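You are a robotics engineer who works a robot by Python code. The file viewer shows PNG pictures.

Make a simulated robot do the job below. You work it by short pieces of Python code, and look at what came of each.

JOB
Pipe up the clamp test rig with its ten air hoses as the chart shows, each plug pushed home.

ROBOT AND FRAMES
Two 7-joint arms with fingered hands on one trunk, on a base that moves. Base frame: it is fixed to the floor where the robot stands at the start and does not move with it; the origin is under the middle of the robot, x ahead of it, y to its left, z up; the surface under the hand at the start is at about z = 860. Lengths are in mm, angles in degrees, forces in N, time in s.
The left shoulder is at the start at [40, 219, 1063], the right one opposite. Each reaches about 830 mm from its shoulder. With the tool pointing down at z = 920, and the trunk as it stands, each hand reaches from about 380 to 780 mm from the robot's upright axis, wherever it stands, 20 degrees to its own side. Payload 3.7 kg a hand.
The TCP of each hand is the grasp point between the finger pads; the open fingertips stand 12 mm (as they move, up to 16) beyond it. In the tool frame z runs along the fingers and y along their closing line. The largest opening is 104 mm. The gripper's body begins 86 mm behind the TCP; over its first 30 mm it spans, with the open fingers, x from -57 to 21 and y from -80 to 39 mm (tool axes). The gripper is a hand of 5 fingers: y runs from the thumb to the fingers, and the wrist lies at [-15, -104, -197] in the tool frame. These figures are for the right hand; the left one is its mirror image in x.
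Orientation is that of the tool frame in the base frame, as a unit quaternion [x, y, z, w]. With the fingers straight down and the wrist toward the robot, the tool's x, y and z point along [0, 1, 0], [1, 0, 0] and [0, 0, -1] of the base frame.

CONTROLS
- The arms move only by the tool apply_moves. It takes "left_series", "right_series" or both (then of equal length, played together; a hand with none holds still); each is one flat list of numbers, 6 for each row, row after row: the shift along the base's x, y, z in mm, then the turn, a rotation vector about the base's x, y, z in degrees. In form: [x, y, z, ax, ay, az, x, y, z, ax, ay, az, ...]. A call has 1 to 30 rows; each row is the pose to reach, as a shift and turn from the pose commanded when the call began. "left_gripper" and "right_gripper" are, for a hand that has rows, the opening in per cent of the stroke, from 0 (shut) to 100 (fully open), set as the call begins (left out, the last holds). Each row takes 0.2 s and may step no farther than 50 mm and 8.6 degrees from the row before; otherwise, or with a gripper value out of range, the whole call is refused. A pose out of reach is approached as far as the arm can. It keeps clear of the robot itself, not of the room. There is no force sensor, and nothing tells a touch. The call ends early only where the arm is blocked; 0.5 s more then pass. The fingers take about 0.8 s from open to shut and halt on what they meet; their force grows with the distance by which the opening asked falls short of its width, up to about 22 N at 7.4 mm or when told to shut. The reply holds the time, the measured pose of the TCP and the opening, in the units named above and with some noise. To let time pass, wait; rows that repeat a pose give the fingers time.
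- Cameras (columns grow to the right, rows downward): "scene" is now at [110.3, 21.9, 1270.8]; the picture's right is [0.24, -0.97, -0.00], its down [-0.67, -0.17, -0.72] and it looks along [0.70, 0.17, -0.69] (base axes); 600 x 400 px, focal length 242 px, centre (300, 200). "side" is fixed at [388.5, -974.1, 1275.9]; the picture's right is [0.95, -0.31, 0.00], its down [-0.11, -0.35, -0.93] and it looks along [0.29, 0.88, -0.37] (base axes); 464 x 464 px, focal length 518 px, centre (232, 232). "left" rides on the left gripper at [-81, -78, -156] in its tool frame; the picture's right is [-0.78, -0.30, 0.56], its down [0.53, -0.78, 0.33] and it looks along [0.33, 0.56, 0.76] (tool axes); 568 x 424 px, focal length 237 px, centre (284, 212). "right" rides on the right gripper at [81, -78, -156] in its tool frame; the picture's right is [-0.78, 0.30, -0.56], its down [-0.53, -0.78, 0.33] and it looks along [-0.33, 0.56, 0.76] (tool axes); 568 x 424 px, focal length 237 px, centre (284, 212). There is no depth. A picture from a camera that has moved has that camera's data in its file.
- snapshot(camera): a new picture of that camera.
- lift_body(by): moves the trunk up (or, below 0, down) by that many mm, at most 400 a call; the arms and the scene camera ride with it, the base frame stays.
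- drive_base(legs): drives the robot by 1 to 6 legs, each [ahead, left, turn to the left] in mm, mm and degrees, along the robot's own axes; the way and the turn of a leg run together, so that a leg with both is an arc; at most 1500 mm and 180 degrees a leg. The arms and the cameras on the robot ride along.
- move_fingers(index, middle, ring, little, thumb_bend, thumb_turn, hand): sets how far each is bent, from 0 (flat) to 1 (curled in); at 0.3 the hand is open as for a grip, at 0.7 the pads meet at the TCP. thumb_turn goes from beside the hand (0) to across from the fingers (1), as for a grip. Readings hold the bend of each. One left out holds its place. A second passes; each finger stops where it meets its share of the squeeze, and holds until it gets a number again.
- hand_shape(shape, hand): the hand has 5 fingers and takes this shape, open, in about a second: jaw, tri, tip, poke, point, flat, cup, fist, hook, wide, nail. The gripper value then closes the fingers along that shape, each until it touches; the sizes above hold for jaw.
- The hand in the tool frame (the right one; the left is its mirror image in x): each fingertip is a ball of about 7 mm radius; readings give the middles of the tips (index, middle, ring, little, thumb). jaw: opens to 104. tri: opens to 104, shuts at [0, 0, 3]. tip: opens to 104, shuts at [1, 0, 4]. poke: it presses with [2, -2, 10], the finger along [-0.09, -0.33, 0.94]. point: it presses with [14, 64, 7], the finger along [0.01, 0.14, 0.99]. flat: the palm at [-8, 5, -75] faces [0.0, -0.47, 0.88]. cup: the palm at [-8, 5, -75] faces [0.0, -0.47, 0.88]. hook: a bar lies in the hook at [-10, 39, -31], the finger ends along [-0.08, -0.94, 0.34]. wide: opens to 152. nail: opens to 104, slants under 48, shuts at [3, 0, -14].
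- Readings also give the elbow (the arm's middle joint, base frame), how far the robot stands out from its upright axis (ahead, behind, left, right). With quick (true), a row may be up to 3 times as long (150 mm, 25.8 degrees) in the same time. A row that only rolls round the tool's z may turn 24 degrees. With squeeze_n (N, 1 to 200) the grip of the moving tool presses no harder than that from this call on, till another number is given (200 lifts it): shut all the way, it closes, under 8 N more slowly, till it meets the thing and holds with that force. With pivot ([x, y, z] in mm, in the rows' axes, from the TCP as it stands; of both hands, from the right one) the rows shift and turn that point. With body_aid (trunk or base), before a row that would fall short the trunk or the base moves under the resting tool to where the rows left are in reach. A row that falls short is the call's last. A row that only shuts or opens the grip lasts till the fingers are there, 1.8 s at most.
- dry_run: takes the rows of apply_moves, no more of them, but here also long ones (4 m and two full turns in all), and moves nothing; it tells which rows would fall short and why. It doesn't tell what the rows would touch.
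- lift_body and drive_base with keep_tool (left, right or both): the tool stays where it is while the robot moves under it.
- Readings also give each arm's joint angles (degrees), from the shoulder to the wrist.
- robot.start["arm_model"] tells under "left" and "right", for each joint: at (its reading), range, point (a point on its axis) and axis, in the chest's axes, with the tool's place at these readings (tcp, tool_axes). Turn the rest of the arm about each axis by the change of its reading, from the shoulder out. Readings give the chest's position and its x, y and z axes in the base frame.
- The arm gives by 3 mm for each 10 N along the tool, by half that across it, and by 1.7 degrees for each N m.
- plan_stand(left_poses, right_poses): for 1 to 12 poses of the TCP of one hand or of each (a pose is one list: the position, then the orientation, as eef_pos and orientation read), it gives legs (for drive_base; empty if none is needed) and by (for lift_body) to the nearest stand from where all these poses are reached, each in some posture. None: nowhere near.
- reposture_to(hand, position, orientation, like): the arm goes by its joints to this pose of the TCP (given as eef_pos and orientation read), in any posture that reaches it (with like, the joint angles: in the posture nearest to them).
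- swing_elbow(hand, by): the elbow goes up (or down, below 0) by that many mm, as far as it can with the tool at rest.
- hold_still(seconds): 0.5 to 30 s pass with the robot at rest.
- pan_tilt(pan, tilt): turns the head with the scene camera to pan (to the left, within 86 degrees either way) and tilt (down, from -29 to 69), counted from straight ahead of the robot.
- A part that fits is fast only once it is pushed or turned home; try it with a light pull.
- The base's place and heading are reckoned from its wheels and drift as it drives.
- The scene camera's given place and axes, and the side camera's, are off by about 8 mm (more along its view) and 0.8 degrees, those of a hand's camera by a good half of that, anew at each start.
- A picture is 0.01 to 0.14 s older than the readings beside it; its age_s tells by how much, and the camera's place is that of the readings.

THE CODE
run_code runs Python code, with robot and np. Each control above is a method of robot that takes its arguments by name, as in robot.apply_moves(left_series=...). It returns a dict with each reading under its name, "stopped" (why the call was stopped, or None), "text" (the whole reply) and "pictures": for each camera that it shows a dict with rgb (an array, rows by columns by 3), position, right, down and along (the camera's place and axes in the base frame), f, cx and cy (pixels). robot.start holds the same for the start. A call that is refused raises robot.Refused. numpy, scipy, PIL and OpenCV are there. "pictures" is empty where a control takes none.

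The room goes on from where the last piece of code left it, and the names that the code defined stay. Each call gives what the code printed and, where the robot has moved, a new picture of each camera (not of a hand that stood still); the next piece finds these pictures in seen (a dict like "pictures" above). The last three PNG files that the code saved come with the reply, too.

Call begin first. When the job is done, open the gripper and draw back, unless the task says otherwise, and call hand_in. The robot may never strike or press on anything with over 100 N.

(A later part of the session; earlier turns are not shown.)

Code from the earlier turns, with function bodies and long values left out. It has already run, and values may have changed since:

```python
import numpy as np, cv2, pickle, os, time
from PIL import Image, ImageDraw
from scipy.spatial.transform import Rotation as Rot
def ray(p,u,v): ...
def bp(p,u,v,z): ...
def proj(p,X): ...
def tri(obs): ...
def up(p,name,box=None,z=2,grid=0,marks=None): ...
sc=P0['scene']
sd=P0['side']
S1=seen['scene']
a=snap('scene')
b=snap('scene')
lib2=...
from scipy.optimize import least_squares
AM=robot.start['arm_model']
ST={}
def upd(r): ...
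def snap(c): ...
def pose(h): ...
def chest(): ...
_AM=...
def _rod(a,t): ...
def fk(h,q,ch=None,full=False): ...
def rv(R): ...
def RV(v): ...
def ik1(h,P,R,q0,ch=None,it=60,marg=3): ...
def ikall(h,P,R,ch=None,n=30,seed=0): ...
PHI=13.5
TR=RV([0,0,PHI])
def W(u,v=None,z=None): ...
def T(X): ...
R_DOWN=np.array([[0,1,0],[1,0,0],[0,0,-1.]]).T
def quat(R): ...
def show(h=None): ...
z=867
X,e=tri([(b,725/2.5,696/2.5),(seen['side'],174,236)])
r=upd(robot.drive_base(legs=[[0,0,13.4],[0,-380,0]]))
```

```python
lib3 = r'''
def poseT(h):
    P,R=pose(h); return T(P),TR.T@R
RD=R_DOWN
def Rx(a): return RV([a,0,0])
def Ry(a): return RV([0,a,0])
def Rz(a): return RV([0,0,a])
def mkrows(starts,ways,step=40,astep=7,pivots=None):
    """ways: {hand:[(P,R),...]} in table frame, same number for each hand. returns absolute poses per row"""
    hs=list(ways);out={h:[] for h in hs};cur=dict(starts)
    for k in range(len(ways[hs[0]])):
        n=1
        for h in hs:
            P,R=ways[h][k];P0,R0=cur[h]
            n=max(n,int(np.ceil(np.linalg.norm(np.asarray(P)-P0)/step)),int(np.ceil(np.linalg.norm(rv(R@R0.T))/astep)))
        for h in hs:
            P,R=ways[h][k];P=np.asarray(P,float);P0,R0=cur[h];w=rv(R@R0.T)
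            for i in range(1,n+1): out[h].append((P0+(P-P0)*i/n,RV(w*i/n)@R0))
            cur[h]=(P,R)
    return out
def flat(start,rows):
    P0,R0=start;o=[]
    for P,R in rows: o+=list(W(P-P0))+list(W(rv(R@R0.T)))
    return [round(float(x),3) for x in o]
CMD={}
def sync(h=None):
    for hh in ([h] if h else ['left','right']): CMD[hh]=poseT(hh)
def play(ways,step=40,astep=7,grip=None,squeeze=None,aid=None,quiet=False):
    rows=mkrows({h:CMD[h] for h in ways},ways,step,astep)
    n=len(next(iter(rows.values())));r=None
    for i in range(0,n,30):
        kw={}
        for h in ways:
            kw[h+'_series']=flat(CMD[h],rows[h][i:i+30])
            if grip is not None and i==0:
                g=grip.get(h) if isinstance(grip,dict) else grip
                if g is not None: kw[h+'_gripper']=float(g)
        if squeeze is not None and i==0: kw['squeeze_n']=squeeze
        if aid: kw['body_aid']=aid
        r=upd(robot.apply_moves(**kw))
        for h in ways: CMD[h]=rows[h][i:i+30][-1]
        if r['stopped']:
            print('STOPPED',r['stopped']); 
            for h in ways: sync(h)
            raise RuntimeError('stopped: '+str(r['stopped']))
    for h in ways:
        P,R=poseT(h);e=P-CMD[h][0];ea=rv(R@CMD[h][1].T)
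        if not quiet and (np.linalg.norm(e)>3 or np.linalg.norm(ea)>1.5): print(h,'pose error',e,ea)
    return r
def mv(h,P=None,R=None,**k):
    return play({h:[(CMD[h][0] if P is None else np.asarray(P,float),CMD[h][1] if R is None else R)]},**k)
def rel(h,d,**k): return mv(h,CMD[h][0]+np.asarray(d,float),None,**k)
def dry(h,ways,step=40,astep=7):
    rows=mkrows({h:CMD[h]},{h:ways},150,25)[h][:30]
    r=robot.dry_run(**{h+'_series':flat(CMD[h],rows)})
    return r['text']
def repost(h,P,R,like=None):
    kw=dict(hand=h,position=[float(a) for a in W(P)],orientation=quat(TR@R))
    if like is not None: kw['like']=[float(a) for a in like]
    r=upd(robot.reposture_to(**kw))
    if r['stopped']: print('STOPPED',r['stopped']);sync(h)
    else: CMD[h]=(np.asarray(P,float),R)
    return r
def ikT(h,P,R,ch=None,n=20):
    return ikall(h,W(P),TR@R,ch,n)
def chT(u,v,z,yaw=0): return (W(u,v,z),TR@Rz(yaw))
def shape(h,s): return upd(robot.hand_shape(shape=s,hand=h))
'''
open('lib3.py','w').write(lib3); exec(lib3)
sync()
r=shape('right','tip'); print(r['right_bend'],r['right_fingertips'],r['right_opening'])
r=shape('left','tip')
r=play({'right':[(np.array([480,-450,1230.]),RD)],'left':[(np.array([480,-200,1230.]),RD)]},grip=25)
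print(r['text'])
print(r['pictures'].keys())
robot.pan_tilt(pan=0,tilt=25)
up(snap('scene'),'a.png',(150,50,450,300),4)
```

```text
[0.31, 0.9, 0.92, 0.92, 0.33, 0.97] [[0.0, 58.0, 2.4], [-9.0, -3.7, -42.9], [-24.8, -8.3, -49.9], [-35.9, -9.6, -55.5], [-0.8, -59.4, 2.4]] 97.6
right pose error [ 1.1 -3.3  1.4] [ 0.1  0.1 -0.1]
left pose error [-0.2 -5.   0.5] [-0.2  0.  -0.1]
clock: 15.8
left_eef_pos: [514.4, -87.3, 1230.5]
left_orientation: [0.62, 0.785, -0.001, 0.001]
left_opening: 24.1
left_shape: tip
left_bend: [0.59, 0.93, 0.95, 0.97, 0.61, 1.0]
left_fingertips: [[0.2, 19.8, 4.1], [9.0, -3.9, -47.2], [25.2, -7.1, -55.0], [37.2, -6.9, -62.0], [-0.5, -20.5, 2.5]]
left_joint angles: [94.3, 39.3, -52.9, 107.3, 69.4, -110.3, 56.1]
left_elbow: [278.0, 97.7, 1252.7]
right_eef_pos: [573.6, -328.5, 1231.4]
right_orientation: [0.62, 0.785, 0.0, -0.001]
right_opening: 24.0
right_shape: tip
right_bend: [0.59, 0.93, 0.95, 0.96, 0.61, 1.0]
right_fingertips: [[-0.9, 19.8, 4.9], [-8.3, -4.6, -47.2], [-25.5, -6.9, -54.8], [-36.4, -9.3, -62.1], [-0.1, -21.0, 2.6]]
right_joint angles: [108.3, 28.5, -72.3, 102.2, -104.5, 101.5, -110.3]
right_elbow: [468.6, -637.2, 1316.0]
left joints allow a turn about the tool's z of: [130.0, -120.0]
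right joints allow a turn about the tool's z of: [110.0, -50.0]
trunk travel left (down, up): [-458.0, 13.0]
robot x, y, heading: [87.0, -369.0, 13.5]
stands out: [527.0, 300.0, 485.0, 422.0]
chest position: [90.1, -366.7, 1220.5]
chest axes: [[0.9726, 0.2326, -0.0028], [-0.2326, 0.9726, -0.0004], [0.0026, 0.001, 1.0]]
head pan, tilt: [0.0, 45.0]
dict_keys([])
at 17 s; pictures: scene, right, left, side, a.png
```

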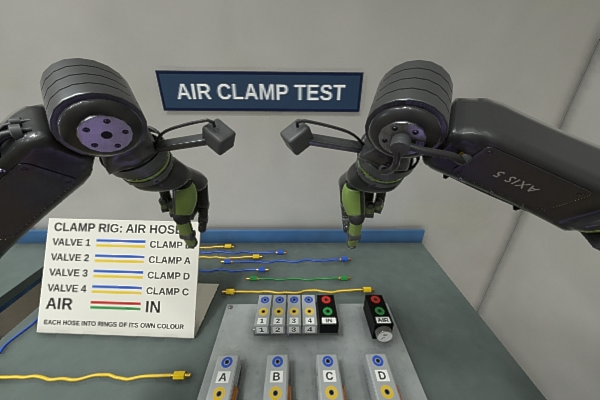

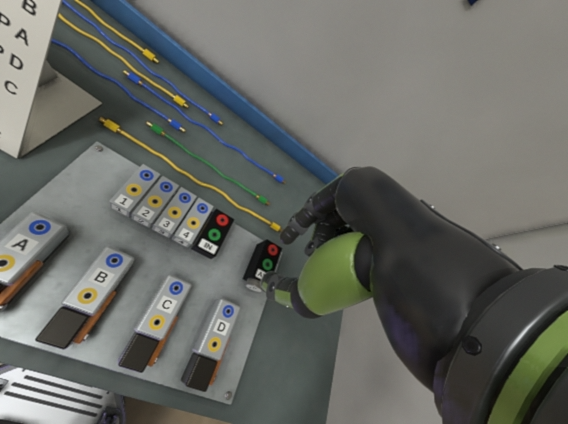

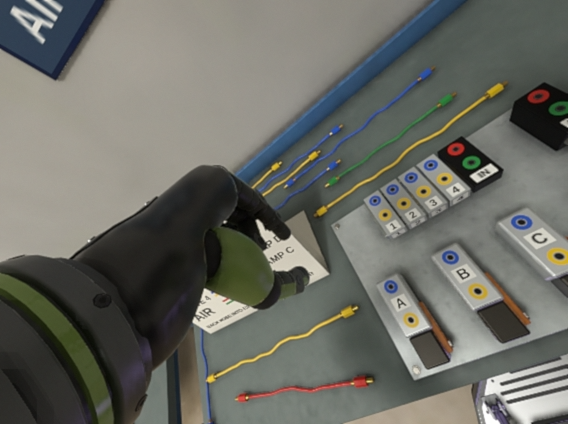

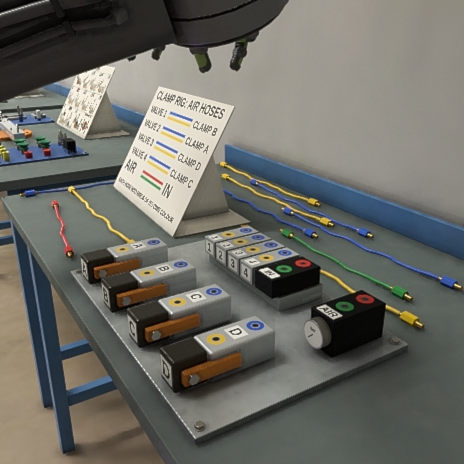

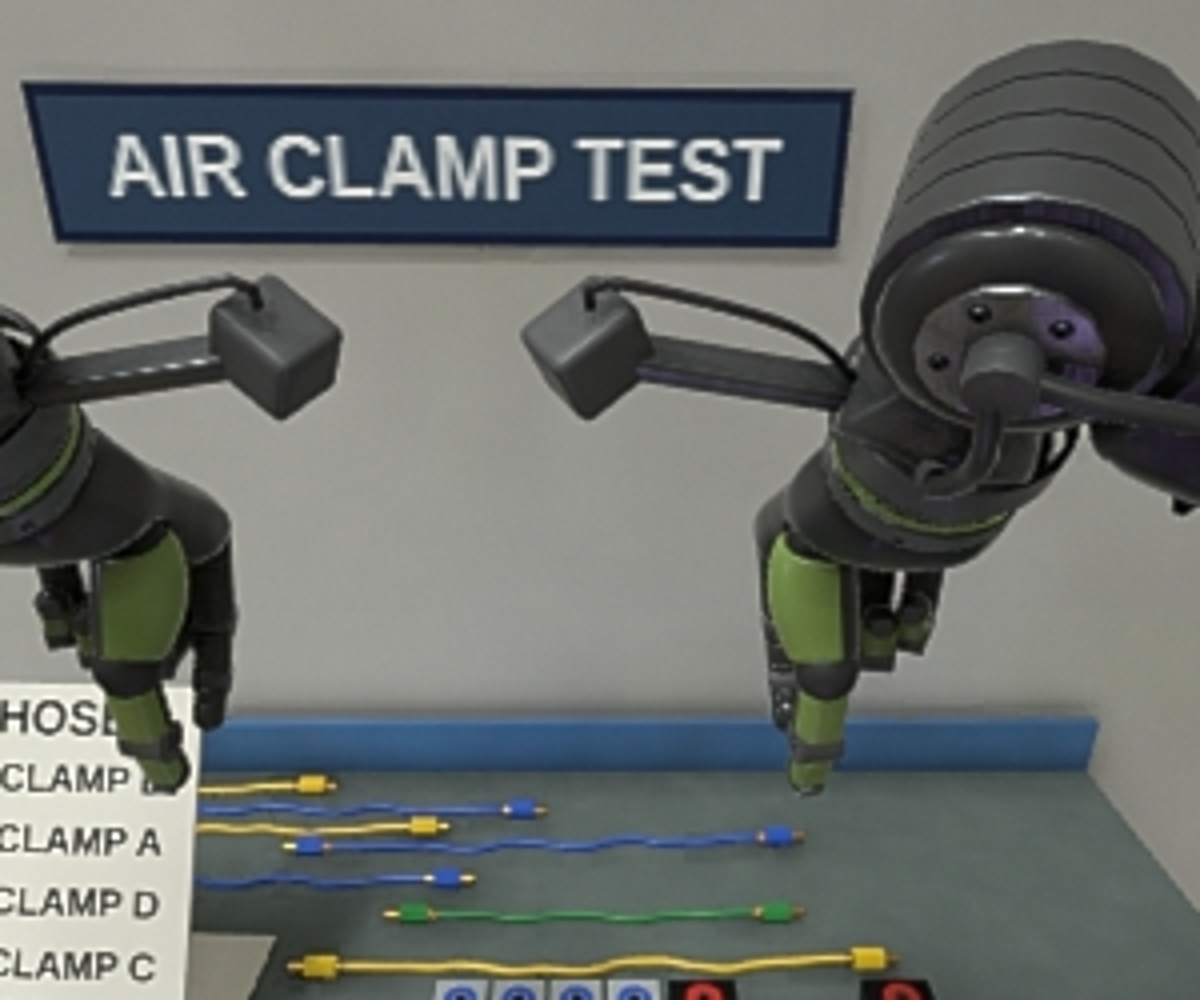

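```python
lib4=r'''
def sync(h=None,n=2):
    acc={hh:[] for hh in ([h] if h else ['left','right'])}
    for i in range(n):
        upd(robot.hold_still(seconds=0.5))
        for hh in acc: acc[hh].append(poseT(hh))
    for hh,l in acc.items():
        CMD[hh]=(np.mean([a[0] for a in l],0),Rot.from_matrix([a[1] for a in l]).mean().as_matrix())
def shot(c):
    p=snap(c)
    p['base']=tuple(ST['robot x, y, heading']); p['head']=ST['head pan, tilt']
    if c in('left','right'): p['pose']=poseT(c)
    return p
'''
open('lib4.py','w').write(lib4); exec(lib4)
mv('left',[430,-130,1260],RD)
upd(robot.lift_body(by=-60)); sync(); show()
CAL={'right':[],'left':[]}
poses=[([500,-480,1080],RD),([540,-420,1020],RD),([600,-560,1020],Rz(15)@RD),([520,-540,1020],Rx(25)@RD),([560,-440,1030],Rz(30)@Rx(30)@RD),([600,-400,1020],Ry(20)@Rx(10)@RD),([500,-380,1040],Rz(-20)@Rx(-20)@RD),([560,-520,1060],Rz(-15)@Rx(20)@RD)]
for P,R in poses:
    o=ikT('right',P,R,n=8); print(P,len(o),o[0][:2] if o else None)
print(dry('right',[(np.array(P,float),R) for P,R in poses]))
```

```text
left pose error [-0.9 -4.4  1.2] [-0.3 -0.1  0.1]
left T [ 429.5 -133.6 1200. ] z [0.0, 0.0, -1.0] y [1.0, -0.0, 0.0] open 23.7 q [108.0, 56.4, -62.3, 112.7, 84.6, -104.6, 53.1] elb [ 219.1   92.6 1230.7]
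right T [ 478.4 -452.5 1171. ] z [-0.0, -0.0, -1.0] y [1.0, -0.0, -0.0] open 23.9 q [108.1, 28.6, -72.5, 102.3, -104.7, 101.2, -110.3] elb [ 307.1 -734.7 1256. ]
[500, -480, 1080] 4 (np.float64(34.59618627562229), array([ 125.9,   33.2, -112.4,  108.5,  -98.5,   68.5, -103. ]))
[540, -420, 1020] 6 (np.float64(28.504533610351885), array([ 119.9,   19.1, -118.5,   97.5, -102.1,   60.6,  -96.8]))
[600, -560, 1020] 6 (np.float64(30.234821503957747), array([ 70.6,  34.3, -48.4,  87.6,  54.4, -84.8,  24. ]))
[520, -540, 1020] 4 (np.float64(33.48449102879404), array([ 107.8,   57.3, -106.5,  110.5, -102.8,   45.9, -110.6]))
[560, -440, 1030] 5 (np.float64(47.879253286750554), array([ 74.4,  33.4, -58.2,  81.5,  90. , -67.1,  21.1]))
[600, -400, 1020] 6 (np.float64(34.21706897211338), array([ 104.4,   11.2, -103.5,   57.3,  -78.9,   70.9, -129.8]))
[500, -380, 1040] 2 (np.float64(16.11289788176778), array([ 125.1,   -6.9, -122.2,   80.3,  -83.5,   85.9,  -90.2]))
[560, -520, 1060] 5 (np.float64(27.75315426636101), array([  76.2,   40. ,  -56.2,  103.8, -125.5,   87.2, -105.5]))
every row is in reach
right fingertips at the last pose, as now bent (base frame): [[688.0, -375.0, 1056.0], [663.0, -400.0, 1101.0], [659.0, -418.0, 1103.0], [657.0, -431.0, 1105.0], [647.0, -374.0, 1057.0]]
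at 21 s; pictures: scene, right, left, side
```

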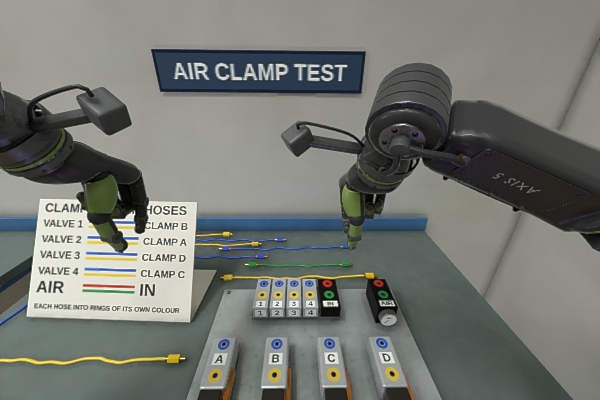

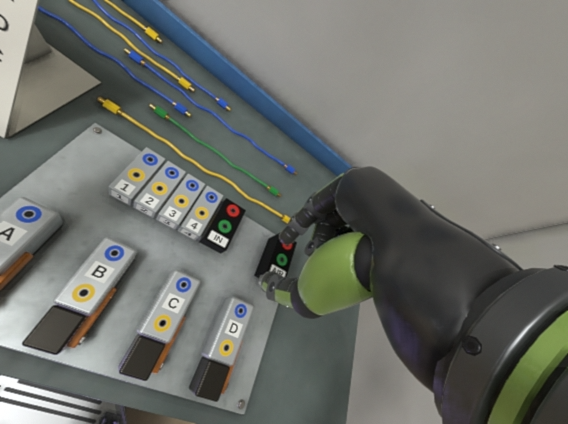

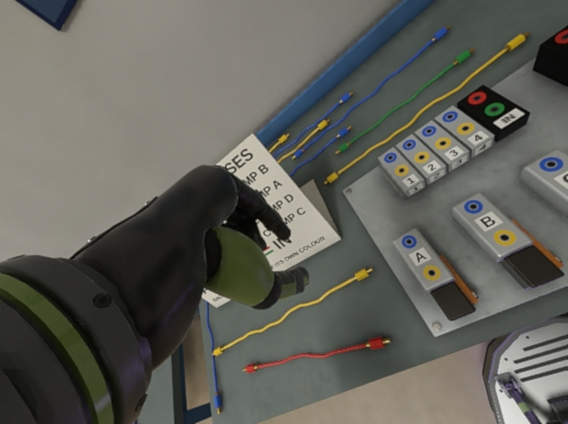

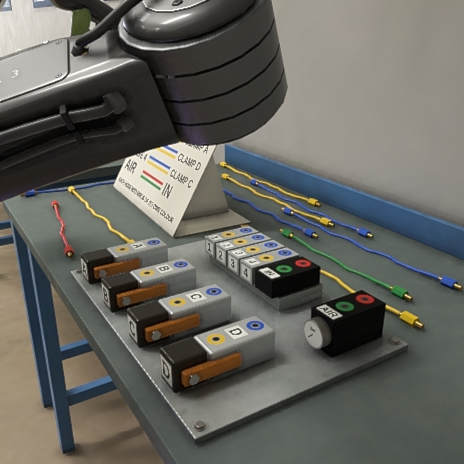

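```python
def montage(ps,name,cols=3,z=1):
    ims=[Image.fromarray(p['rgb']) if isinstance(p,dict) else p for p in ps]
    w=max(i.width for i in ims);h=max(i.height for i in ims)
    M=Image.new('RGB',(w*min(cols,len(ims)),h*((len(ims)+cols-1)//cols)))
    for k,i in enumerate(ims): M.paste(i,((k%cols)*w,(k//cols)*h))
    if z!=1: M=M.resize((int(M.width*z),int(M.height*z)),Image.LANCZOS)
    M.save(name)
for P,R in poses:
    mv('right',P,R); upd(robot.hold_still(seconds=0.8)); CAL['right'].append(shot('right')); show('right')
    print(poseT('right')[0]-CMD['right'][0], ST['chest position'])
mv('right',[450,-680,1150],RD)
montage(CAL['right'],'a.png',3)
```

```text
right T [ 500.4 -482.1 1079.7] z [-0.0, 0.0, -1.0] y [1.0, -0.0, -0.0] open 23.9 q [98.2, 35.6, -77.6, 108.9, -113.5, 92.6, -109.8] elb [ 303.6 -764.9 1203.8]
[ 0.4 -2.1 -0.3] [89.1, -365.5, 1160.3]
right T [ 539.4 -421.5 1019.7] z [0.01, 0.01, -1.0] y [1.0, -0.0, 0.01] open 23.9 q [92.6, 25.0, -82.9, 98.6, -122.0, 86.3, -107.1] elb [ 333.8 -715.3 1176.2]
[-0.6 -1.5 -0.3] [88.5, -366.8, 1161.8]
right pose error [ 2.4 -1.2 -2. ] [ 0.7 -0.1  0.1]
right T [ 602.5 -560.8 1018. ] z [0.0, 0.01, -1.0] y [0.97, 0.26, 0.0] open 23.9 q [89.8, 42.3, -79.4, 88.0, -109.6, 68.2, -147.3] elb [ 285.5 -799.3 1165.9]
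[ 2.5 -0.8 -2. ] [88.9, -366.6, 1160.2]
right T [ 521.  -541.4 1019.9] z [-0.0, 0.42, -0.91] y [1.0, 0.0, -0.0] open 23.9 q [81.4, 57.5, -73.1, 110.7, -109.0, 60.5, -116.0] elb [ 221.8 -852.9 1138.9]
[ 1.  -1.4 -0.1] [88.5, -367.0, 1160.2]
right T [ 560.6 -441.2 1027.9] z [-0.25, 0.43, -0.87] y [0.87, 0.5, 0.0] open 23.9 q [80.5, 36.5, -69.0, 82.3, -83.0, 60.5, -159.2] elb [ 305.3 -772.1 1124.5]
[ 0.6 -1.2 -2.1] [88.9, -366.4, 1160.2]
right T [ 600.7 -400.4 1019.8] z [-0.33, 0.18, -0.93] y [0.94, -0.0, -0.34] open 23.9 q [95.1, 12.5, -83.7, 58.8, -96.7, 80.8, -128.4] elb [ 348.5 -645.9 1191.5]
[ 0.7 -0.4 -0.2] [90.8, -366.5, 1161.2]
right T [ 502.7 -379.9 1038.9] z [-0.11, -0.31, -0.94] y [0.94, -0.34, 0.0] open 23.9 q [108.5, 0.3, -100.0, 81.5, -105.7, 105.1, -91.1] elb [ 339.4 -581.6 1256.9]
[ 2.7  0.1 -1.1] [89.9, -367.2, 1161.2]
right T [ 560.6 -522.5 1059.3] z [0.09, 0.33, -0.94] y [0.97, -0.26, 0.0] open 23.9 q [101.4, 46.3, -90.0, 104.6, -113.0, 69.3, -94.9] elb [ 265.6 -813.3 1207.6]
[ 0.6 -2.5 -0.7] [89.1, -367.8, 1160.1]
right pose error [ 3.  -3.4  1. ] [ 0.5 -0.1 -0. ]
at 41 s; pictures: scene, right, side, a.png
```

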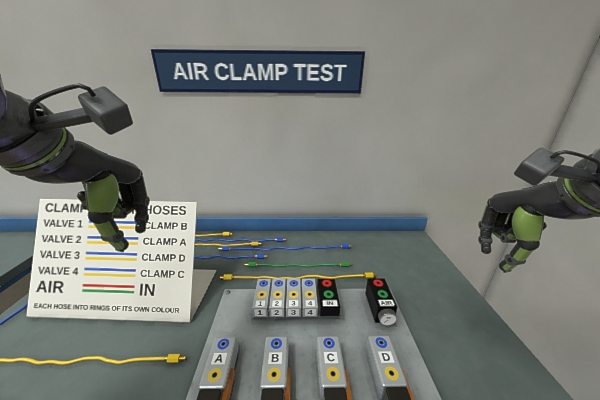

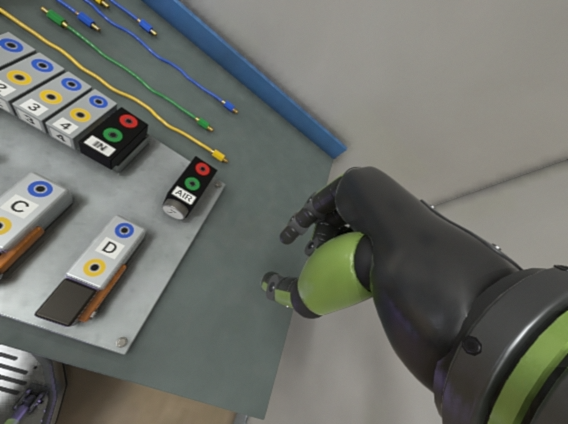

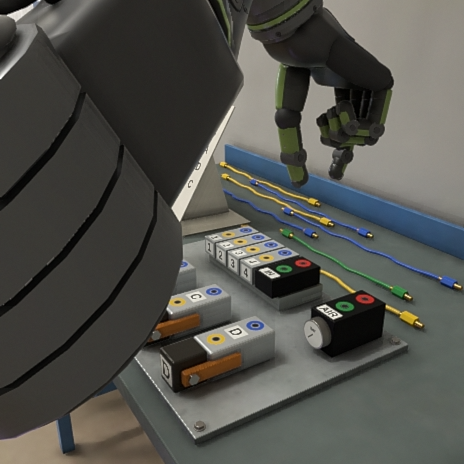

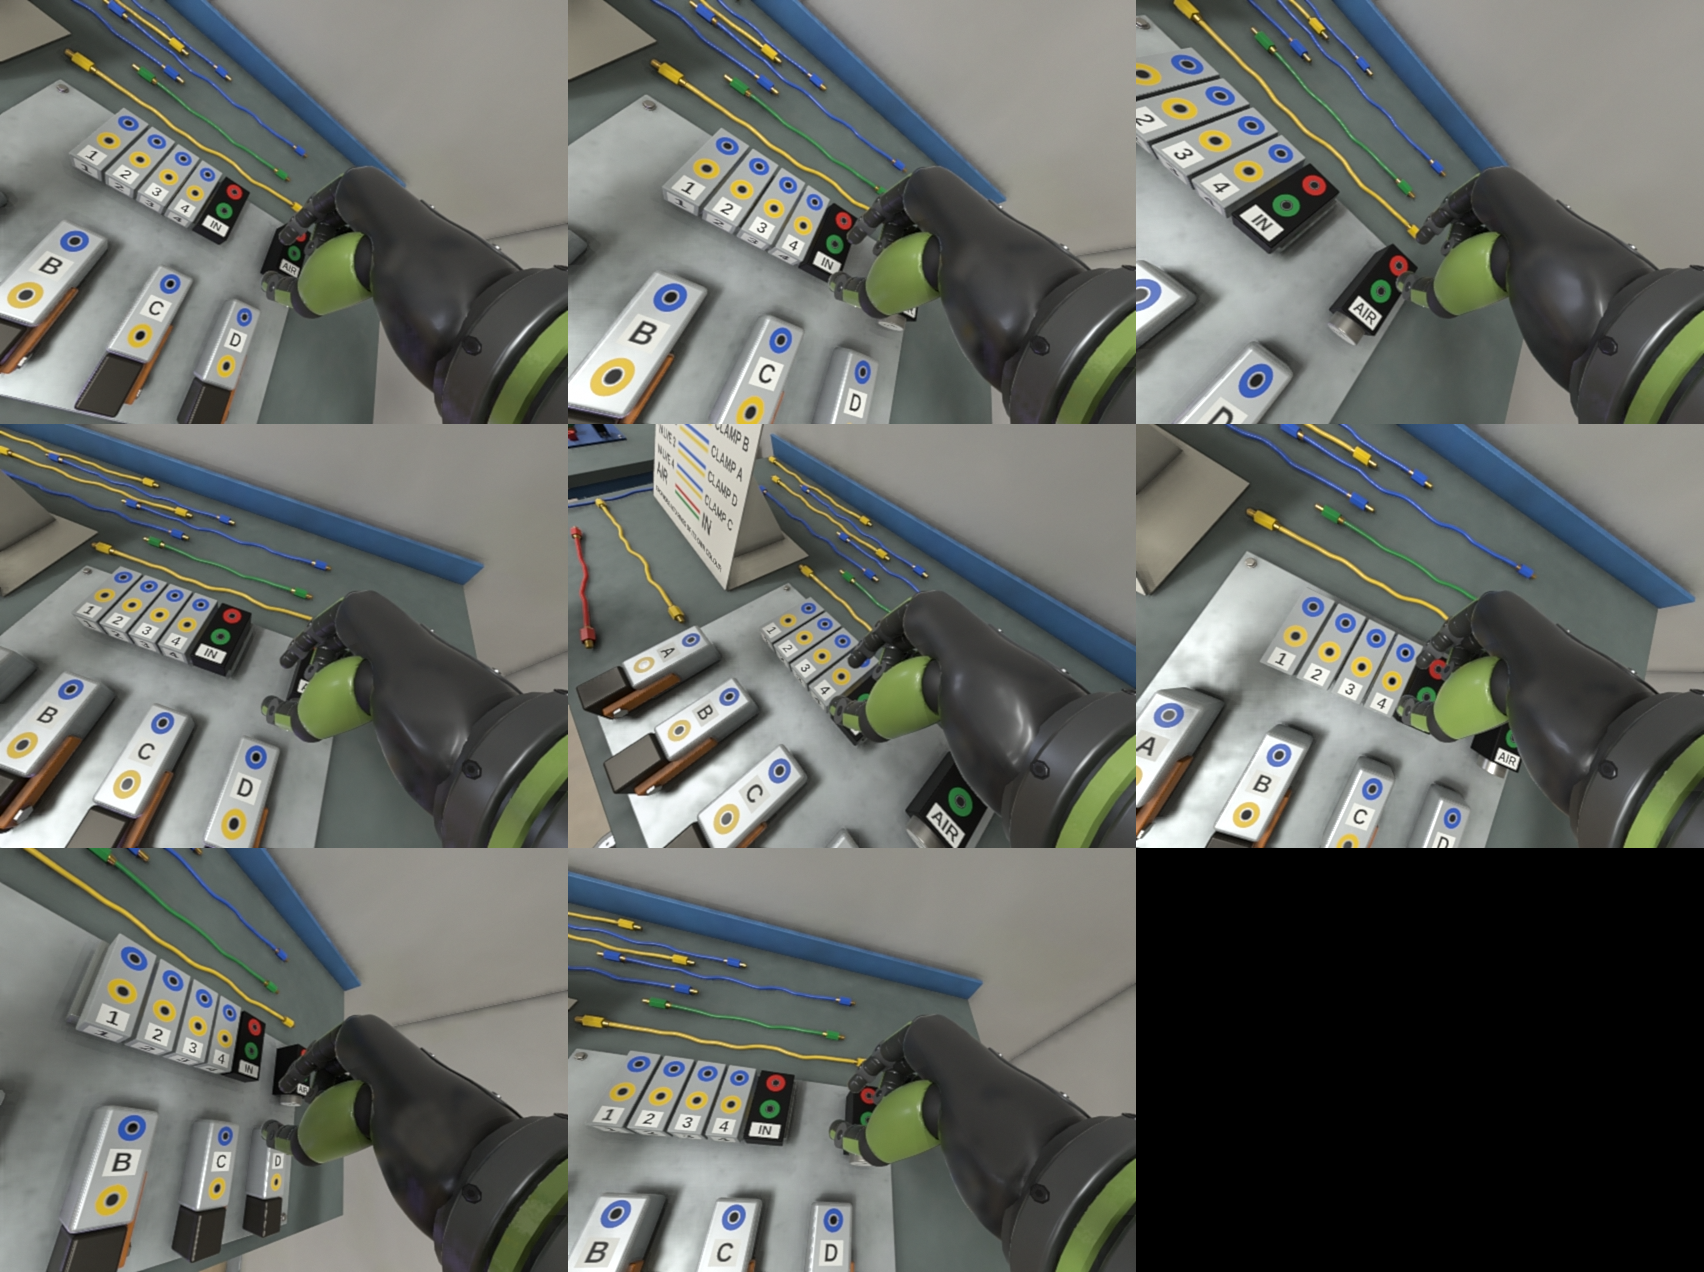

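```python
MIR=np.diag([1,-1,1.]); MX=np.diag([-1,1,1.])
def mirR(R): return MIR@R@MX
lp=[(np.array([P[0]-10,-800-P[1],P[2]],float),mirR(R)) for P,R in poses]
lp[0]=(np.array([480,-300,1090.]),RD)
print(dry('left',lp))
for P,R in lp:
    mv('left',P,R,quiet=True); upd(robot.hold_still(seconds=0.8)); CAL['left'].append(shot('left')); show('left')
mv('left',[430,-160,1150],RD)
montage(CAL['left'],'a.png',3,0.7)
```

```text
every row is in reach
left fingertips at the last pose, as now bent (base frame): [[619.0, -136.0, 1056.0], [585.0, -125.0, 1101.0], [574.0, -110.0, 1103.0], [567.0, -99.0, 1106.0], [583.0, -155.0, 1057.0]]
left T [ 480.8 -301.3 1089.4] z [0.0, 0.0, -1.0] y [1.0, -0.0, 0.0] open 23.7 q [98.0, 31.6, -74.6, 110.9, 66.6, -97.7, 74.4] elb [ 314.6   -9.1 1204.8]
left T [ 529.2 -380.8 1020.7] z [0.0, 0.0, -1.0] y [1.0, -0.0, 0.0] open 23.7 q [91.1, 17.5, -81.7, 96.3, 55.6, -90.2, 76.2] elb [ 348.   -84.7 1175.5]
left T [ 590.3 -239.6 1019.4] z [0.0, 0.0, -1.0] y [0.97, -0.26, 0.0] open 23.7 q [87.3, 37.7, -77.3, 91.2, 64.9, -71.9, 39.8] elb [ 300.4   18.6 1161.6]
left T [ 511.  -260.4 1020.4] z [0.0, -0.42, -0.91] y [1.0, -0.0, 0.0] open 23.7 q [78.1, 51.6, -70.5, 114.1, 63.6, -65.0, 72.2] elb [ 247.2   76.5 1132.9]
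left T [ 550.4 -359.1 1031.2] z [-0.25, -0.44, -0.86] y [0.87, -0.5, 0.0] open 23.7 q [78.1, 32.1, -66.9, 85.1, 89.8, -60.3, 28.1] elb [ 311.5   -6.2 1121.7]
left T [ 589.7 -401.3 1020.6] z [-0.34, -0.17, -0.93] y [0.94, 0.0, -0.34] open 23.7 q [93.4, 6.9, -81.3, 57.1, 79.6, -82.4, 55.2] elb [ 356.3 -140.4 1192.1]
left T [ 490.6 -420.1 1039.5] z [-0.11, 0.32, -0.94] y [0.94, 0.34, 0.0] open 23.7 q [103.8, -7.0, -95.4, 74.8, 69.9, -109.8, 88.8] elb [ 341.1 -218.1 1243.2]
left T [ 551.  -280.  1060.1] z [0.09, -0.33, -0.94] y [0.96, 0.27, 0.0] open 23.7 q [97.7, 40.2, -86.7, 106.2, 62.4, -74.3, 91.7] elb [ 290.3   31.1 1209.1]
at 63 s; pictures: scene, left, side, a.png
```

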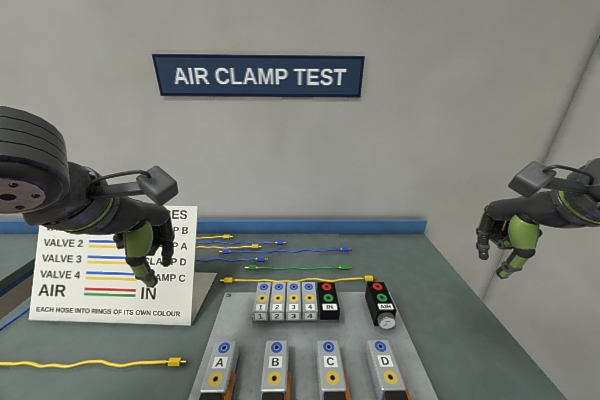

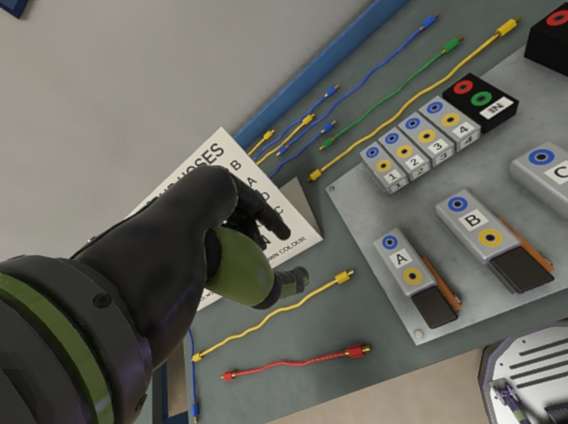

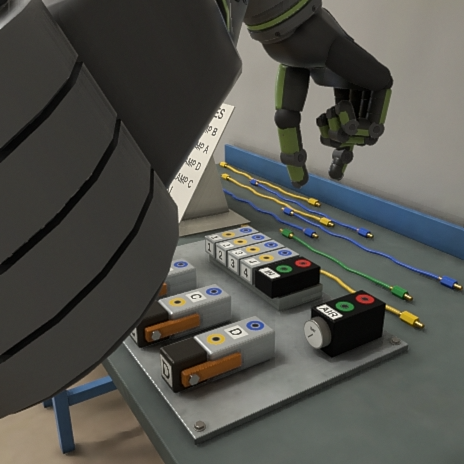

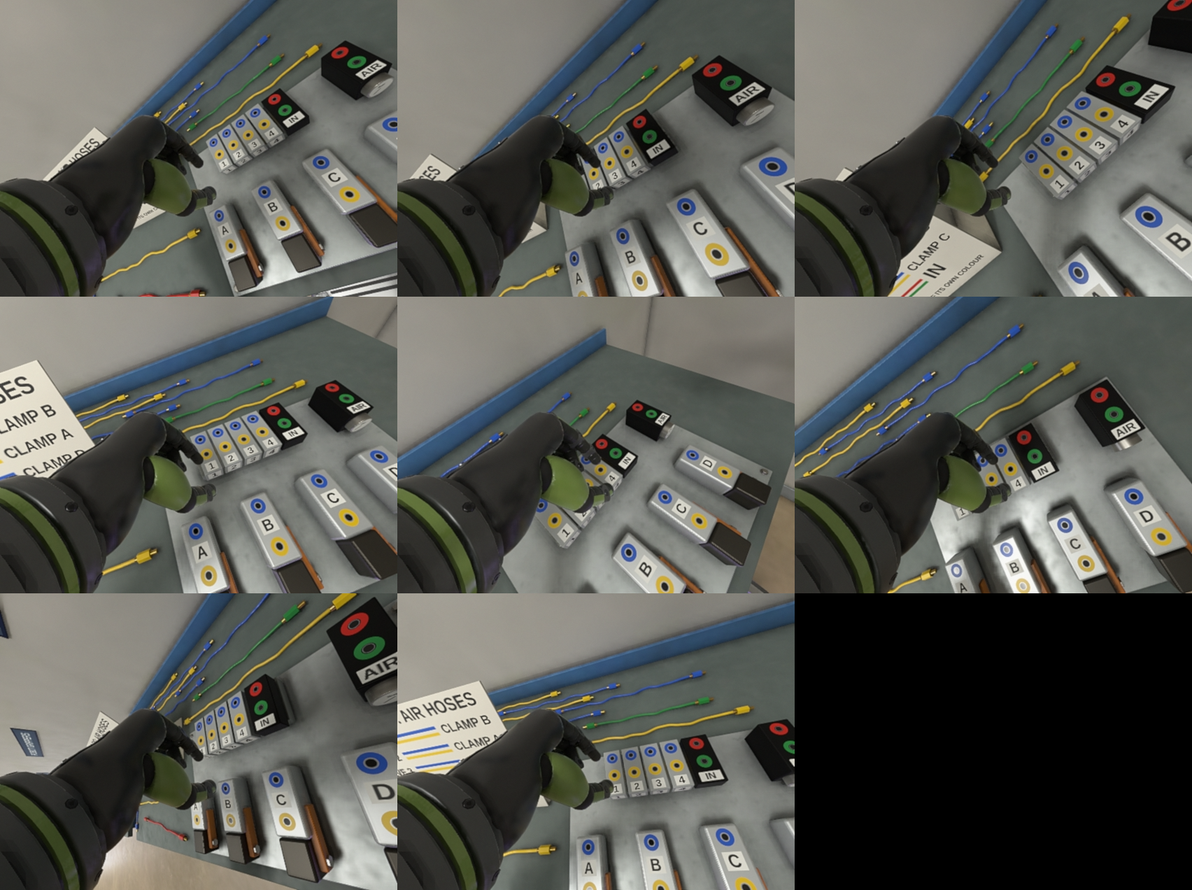

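```python
lib5=r'''
COR={c:np.zeros(7) for c in('left','right','scene','side')}   # dt(3, cam axes), drot(3, deg), df(%)
def cam(p,cor=None):
    if p.get('T'): return p
    c=COR[p['cam']] if cor is None else cor
    R=np.array([p['right'],p['down'],p['along']]).T
    U,_,Vt=np.linalg.svd(R);R=TR.T@(U@Vt)
    pos=T(p['position'])+R@c[:3];R=R@RV(c[3:6])
    q=dict(p);q.update(position=pos,right=R[:,0],down=R[:,1],along=R[:,2],f=p['f']*(1+c[6]/100),T=True)
    return q
def rect(p,C,half=22,res=0.25,e1=(0,-1,0),e2=(-1,0,0)):
    p=cam(p);hx,hy=(half,half) if np.isscalar(half) else half
    gx=np.arange(-hx,hx+1e-6,res);gy=np.arange(-hy,hy+1e-6,res)
    X=np.asarray(C,float)+gx[None,:,None]*np.array(e1)+gy[:,None,None]*np.array(e2)
    uv=proj(p,X.reshape(-1,3)).reshape(len(gy),len(gx),2).astype(np.float32)-0.5
    im=cv2.remap(p['rgb'],uv[...,0],uv[...,1],cv2.INTER_CUBIC,borderMode=cv2.BORDER_CONSTANT)
    return im,X
def cscore(im,col):
    f=im.astype(np.float32);r,g,b=f[...,0],f[...,1],f[...,2]
    return {'b':b-(r+g)/2,'y':(r+g)/2-b,'r':r-(g+b)/2,'g':g-(r+b)/2}[col]
RR=12.0
def ring(p,C,col,search=10,need=0.9):
    p=cam(p)
    if (C-p['position'])@p['along']<50: return None
    uv=proj(p,C)
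    if not(5<uv[0]<2*p['cx']-5 and 5<uv[1]<2*p['cy']-5): return None
    res=0.25;half=search+16
    im,X=rect(p,C,half,res);S=cscore(im,col)
    g=np.arange(-15,15.01,res);rr=np.hypot(g[:,None],g[None,:])
    tp=((rr<RR)&(rr>6.5)).astype(np.float32)
    m=cv2.matchTemplate(S,tp,cv2.TM_CCOEFF_NORMED);iy,ix=np.unravel_index(m.argmax(),m.shape)
    if m.max()<0.55: return None
    c=np.array([ix+len(g)//2,iy+len(g)//2],float)
    an=np.linspace(0,2*np.pi,48,endpoint=False);rs=np.arange(8.5,15.5,0.1)
    for it in range(2):
        xs=(c[0]+np.cos(an)[:,None]*rs/res).astype(np.float32);ys=(c[1]+np.sin(an)[:,None]*rs/res).astype(np.float32)
        pr=cv2.remap(S,xs,ys,cv2.INTER_LINEAR)
        hi=pr[:,:15].mean(1);lo=pr[:,-8:].mean(1);pts=[]
        med=np.median(hi-lo)
        if med<15: return None
        for k in range(48):
            if hi[k]-lo[k]<0.55*med: continue
            th=(hi[k]+lo[k])/2;j=np.where((pr[k,:-1]>=th)&(pr[k,1:]<th))[0]
            if len(j)==0: continue
            j=j[-1];r_=rs[j]+0.1*(pr[k,j]-th)/(pr[k,j]-pr[k,j+1]);pts.append(c*res+r_*np.array([np.cos(an[k]),np.sin(an[k])]))
        if len(pts)<48*need: return None
        pts=np.array(pts)
        f=least_squares(lambda x:np.hypot(*(pts-x[:2]).T)-x[2],np.r_[c*res,RR],loss='soft_l1',f_scale=0.3)
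        c=f.x[:2]/res
    rms=np.sqrt(np.mean(f.fun**2))
    if rms>0.5: return None
    Xc=np.asarray(C)+(f.x[0]-half)*np.array([0,-1,0])+(f.x[1]-half)*np.array([-1,0,0])
    return proj(p,Xc),Xc,f.x[2],rms
'''
open('lib5.py','w').write(lib5); exec(lib5)
p=CAL['right'][0]
im,X=rect(p,[620,-400,926],(130,60),0.25); Image.fromarray(im).save('a.png')
im,X=rect(CAL['right'][5],[445,-400,911],(200,60),0.4); Image.fromarray(im).save('b.png')
```

```text
at 63 s; pictures: a.png, b.png
```

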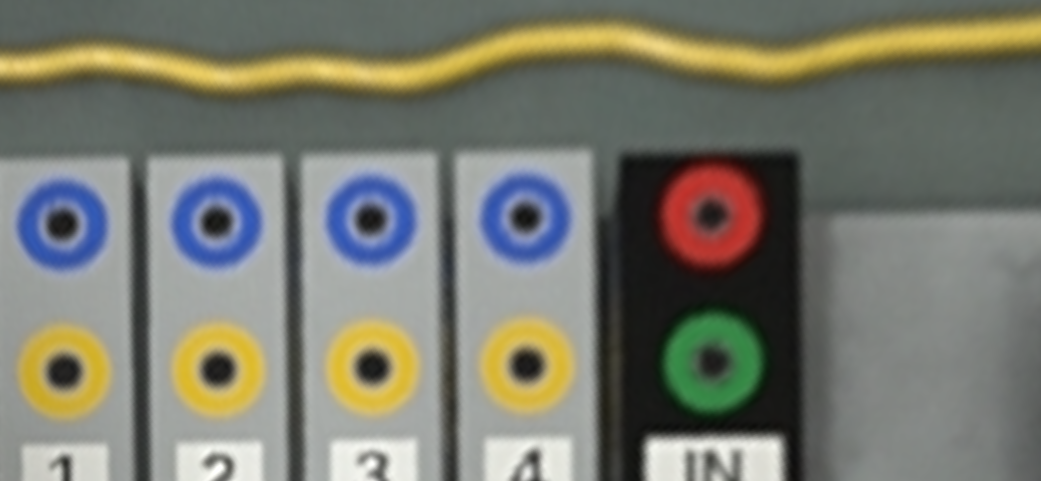

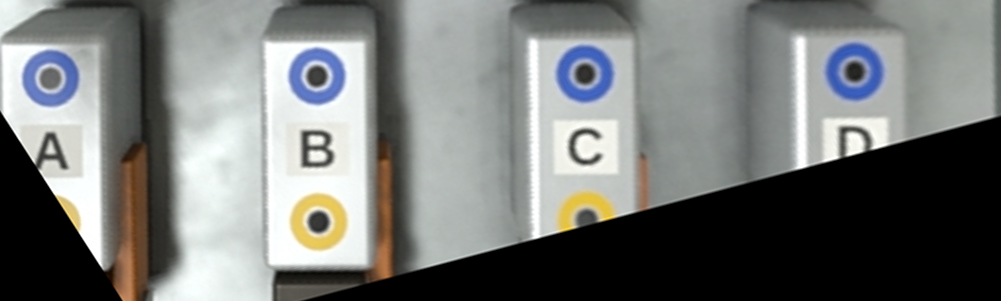

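```python
RR=11.6
PORT={}
for i,n in enumerate('1234'):
    PORT[n+'b']=np.array([624.5+i*.5,-285.5-38.6*i,926.]);PORT[n+'y']=np.array([587.5+i*.5,-286-38.6*i,926.])
PORT['INr']=np.array([626.5,-447.5,926.]);PORT['INg']=np.array([589.5,-448,926.])
PORT['AIRr']=np.array([627,-585,927.]);PORT['AIRg']=np.array([590,-585,927.])
for i,n in enumerate('ABCD'):
    PORT[n+'b']=np.array([474+i*.7,-220-107.3*i,911.]);PORT[n+'y']=np.array([416+i*.7,-220.5-107.3*i,911.])
names=list(PORT)
def detect(pics,search=10):
    obs=[]
    for k,p in enumerate(pics):
        for n in names:
            r=ring(p,PORT[n],n[-1],search)
            if r: obs.append((k,n,r[0],r[2]))
    return obs
def ba(pics,obs,cams,usef=False,pn=0.35,an=0.06):
    def un(x):
        cor={c:np.r_[x[7*i:7*i+6],x[7*i+6]*usef] for i,c in enumerate(cams)}
        o=7*len(cams);X=x[o:o+60].reshape(20,3);d=x[o+60:].reshape(-1,6)
        return cor,X,d
    idx={k:[j for j,o in enumerate(obs) if o[0]==k] for k in range(len(pics))}
    def f(x):
        cor,X,d=un(x);res=[]
        for k,p in enumerate(pics):
            if not idx[k]: continue
            c=cor[p['cam']].copy();c[:6]+=d[k]
            q=cam(p,c)
            res.append((proj(q,X[[names.index(obs[j][1]) for j in idx[k]]])-np.array([obs[j][2] for j in idx[k]])).ravel()/0.15)
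        res.append((d/np.array([pn]*3+[an]*3)).ravel())
        for i,c in enumerate(cams): res.append(x[7*i:7*i+7]/np.array([8,8,8,1,1,1,1]))
        return np.concatenate(res)
    x0=np.r_[np.concatenate([COR[c] for c in cams]),np.array([PORT[n] for n in names]).ravel(),np.zeros(6*len(pics))]
    s_=least_squares(f,x0,loss='soft_l1',max_nfev=30)
    cor,X,d=un(s_.x)
    e=s_.fun[:2*len(obs)]*0.15
    J=s_.jac;sd_=np.sqrt(np.diag(np.linalg.inv(J.T@J)))
    print('n',len(obs),'rms px',np.sqrt((e**2).mean()),'pose jitter',np.round(d.std(0),2).tolist())
    for i,c in enumerate(cams): print(c,np.round(cor[c],2).tolist(),np.round(sd_[7*i:7*i+7],2).tolist())
    return cor,X,d
pics=CAL['right']+CAL['left']
for it in range(2):
    obs=detect(pics,12 if it==0 else 5)
    cor,X,d=ba(pics,obs,['right','left'],usef=True)
    COR.update(cor)
    for n,x in zip(names,X): PORT[n]=x
for n in names: print(n,PORT[n],sum(o[1]==n for o in obs),np.round(np.mean([o[3] for o in obs if o[1]==n]),2))
```

```text
n 233 rms px 0.21960734119898995 pose jitter [1.37, 1.09, 1.15, 0.14, 0.24, 0.1]
right [0.87, 0.84, -0.55, -0.05, -0.14, 0.31, 0.35] [1.32, 1.18, 1.5, 0.12, 0.15, 0.14, 0.19]
left [-0.13, 1.6, -5.77, 0.19, 0.1, 0.83, 0.22] [1.23, 1.27, 1.63, 0.13, 0.16, 0.14, 0.21]
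n 234 rms px 0.03073299401879262 pose jitter [0.68, 0.56, 0.66, 0.04, 0.05, 0.03]
right [1.62, 0.07, -0.51, 0.13, -0.44, -0.22, -0.04] [0.87, 0.76, 0.88, 0.07, 0.09, 0.08, 0.12]
left [-1.0, 1.41, -7.08, -0.21, -0.08, 0.48, 0.02] [0.81, 0.8, 0.91, 0.08, 0.09, 0.07, 0.13]
1b [ 629.  -278.7  917. ] 13 11.55
1y [ 591.1 -279.4  917. ] 13 11.47
2b [ 629.7 -318.6  917.1] 13 11.54
2y [ 591.8 -319.2  917. ] 14 11.46
3b [ 630.4 -358.5  917.1] 14 11.53
3y [ 592.4 -359.1  917. ] 15 11.43
4b [ 631.  -398.4  917.1] 14 11.52
4y [ 593.1 -399.1  917.1] 16 11.43
INr [ 631.9 -446.3  917.2] 14 12.31
INg [ 593.9 -446.9  917.2] 14 12.22
AIRr [ 634.1 -582.9  917.5] 8 12.17
AIRg [ 596.2 -583.6  917.4] 9 12.18
Ab [ 470.3 -216.6  904.9] 8 11.39
Ay [ 410.5 -217.6  905.2] 3 11.31
Bb [ 472.2 -326.3  905. ] 15 11.34
By [ 412.3 -327.3  904.9] 11 11.28
Cb [ 474.  -436.   905.1] 14 11.35
Cy [ 414.1 -437.1  905. ] 10 11.28
Db [ 475.8 -545.7  905.4] 11 11.37
Dy [ 416.  -546.7  905.4] 5 11.42
at 63 s; pictures: none, as the robot has not moved
```

```python
RIG={}
for i,n in enumerate('1234'):
    RIG[n+'b']=np.array([0,-40.*i,0]);RIG[n+'y']=np.array([-38,-40.*i,0])
X=np.array([PORT[n] for n in names])
Rr=Rz(0.96);loc=(X-PORT['1b'])@Rr/0.9975
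for n,l in zip(names,loc): print(n,np.round(l,2).tolist(),end='; ')
def lookpose(h,C,target,roll=0):
    pass
mv('left',[400,-60,1100],RD)
mv('left',[380,10,960],RD)
upd(robot.hold_still(seconds=0.8)); p1=shot('left')
mv('left',[370,-40,930],Rx(-15)@RD); upd(robot.hold_still(seconds=0.8)); p2=shot('left')
show('left')
up(p1,'a.png',None,2,50); up(p2,'b.png',None,2,50)
```

```text
1b [0.0, 0.0, 0.0]; 1y [-38.0, -0.01, 0.02]; 2b [-0.0, -39.99, 0.04]; 2y [-37.99, -39.99, -0.02]; 3b [0.03, -80.0, 0.05]; 3y [-37.99, -80.0, 0.03]; 4b [0.02, -120.01, 0.12]; 4y [-37.97, -120.02, 0.08]; INr [0.07, -168.02, 0.14]; INg [-37.96, -168.01, 0.15]; AIRr [-0.01, -304.98, 0.46]; AIRg [-38.01, -305.01, 0.36]; Ab [-157.97, 64.97, -12.14]; Ay [-218.0, 64.91, -11.88]; Bb [-157.99, -45.02, -12.09]; By [-218.03, -45.02, -12.17]; Cb [-157.99, -155.08, -11.95]; Cy [-218.01, -155.12, -12.0]; Db [-158.0, -265.07, -11.67]; Dy [-217.97, -265.05, -11.68]; left T [370.6 -39.8 931. ] z [-0.0, -0.26, -0.97] y [1.0, -0.0, -0.0] open 23.7 q [85.6, 99.2, -97.2, 129.8, 71.6, -42.4, 42.1] elb [   7.5  158.  1168. ]
at 68 s; pictures: scene, left, side, a.png, b.png
```

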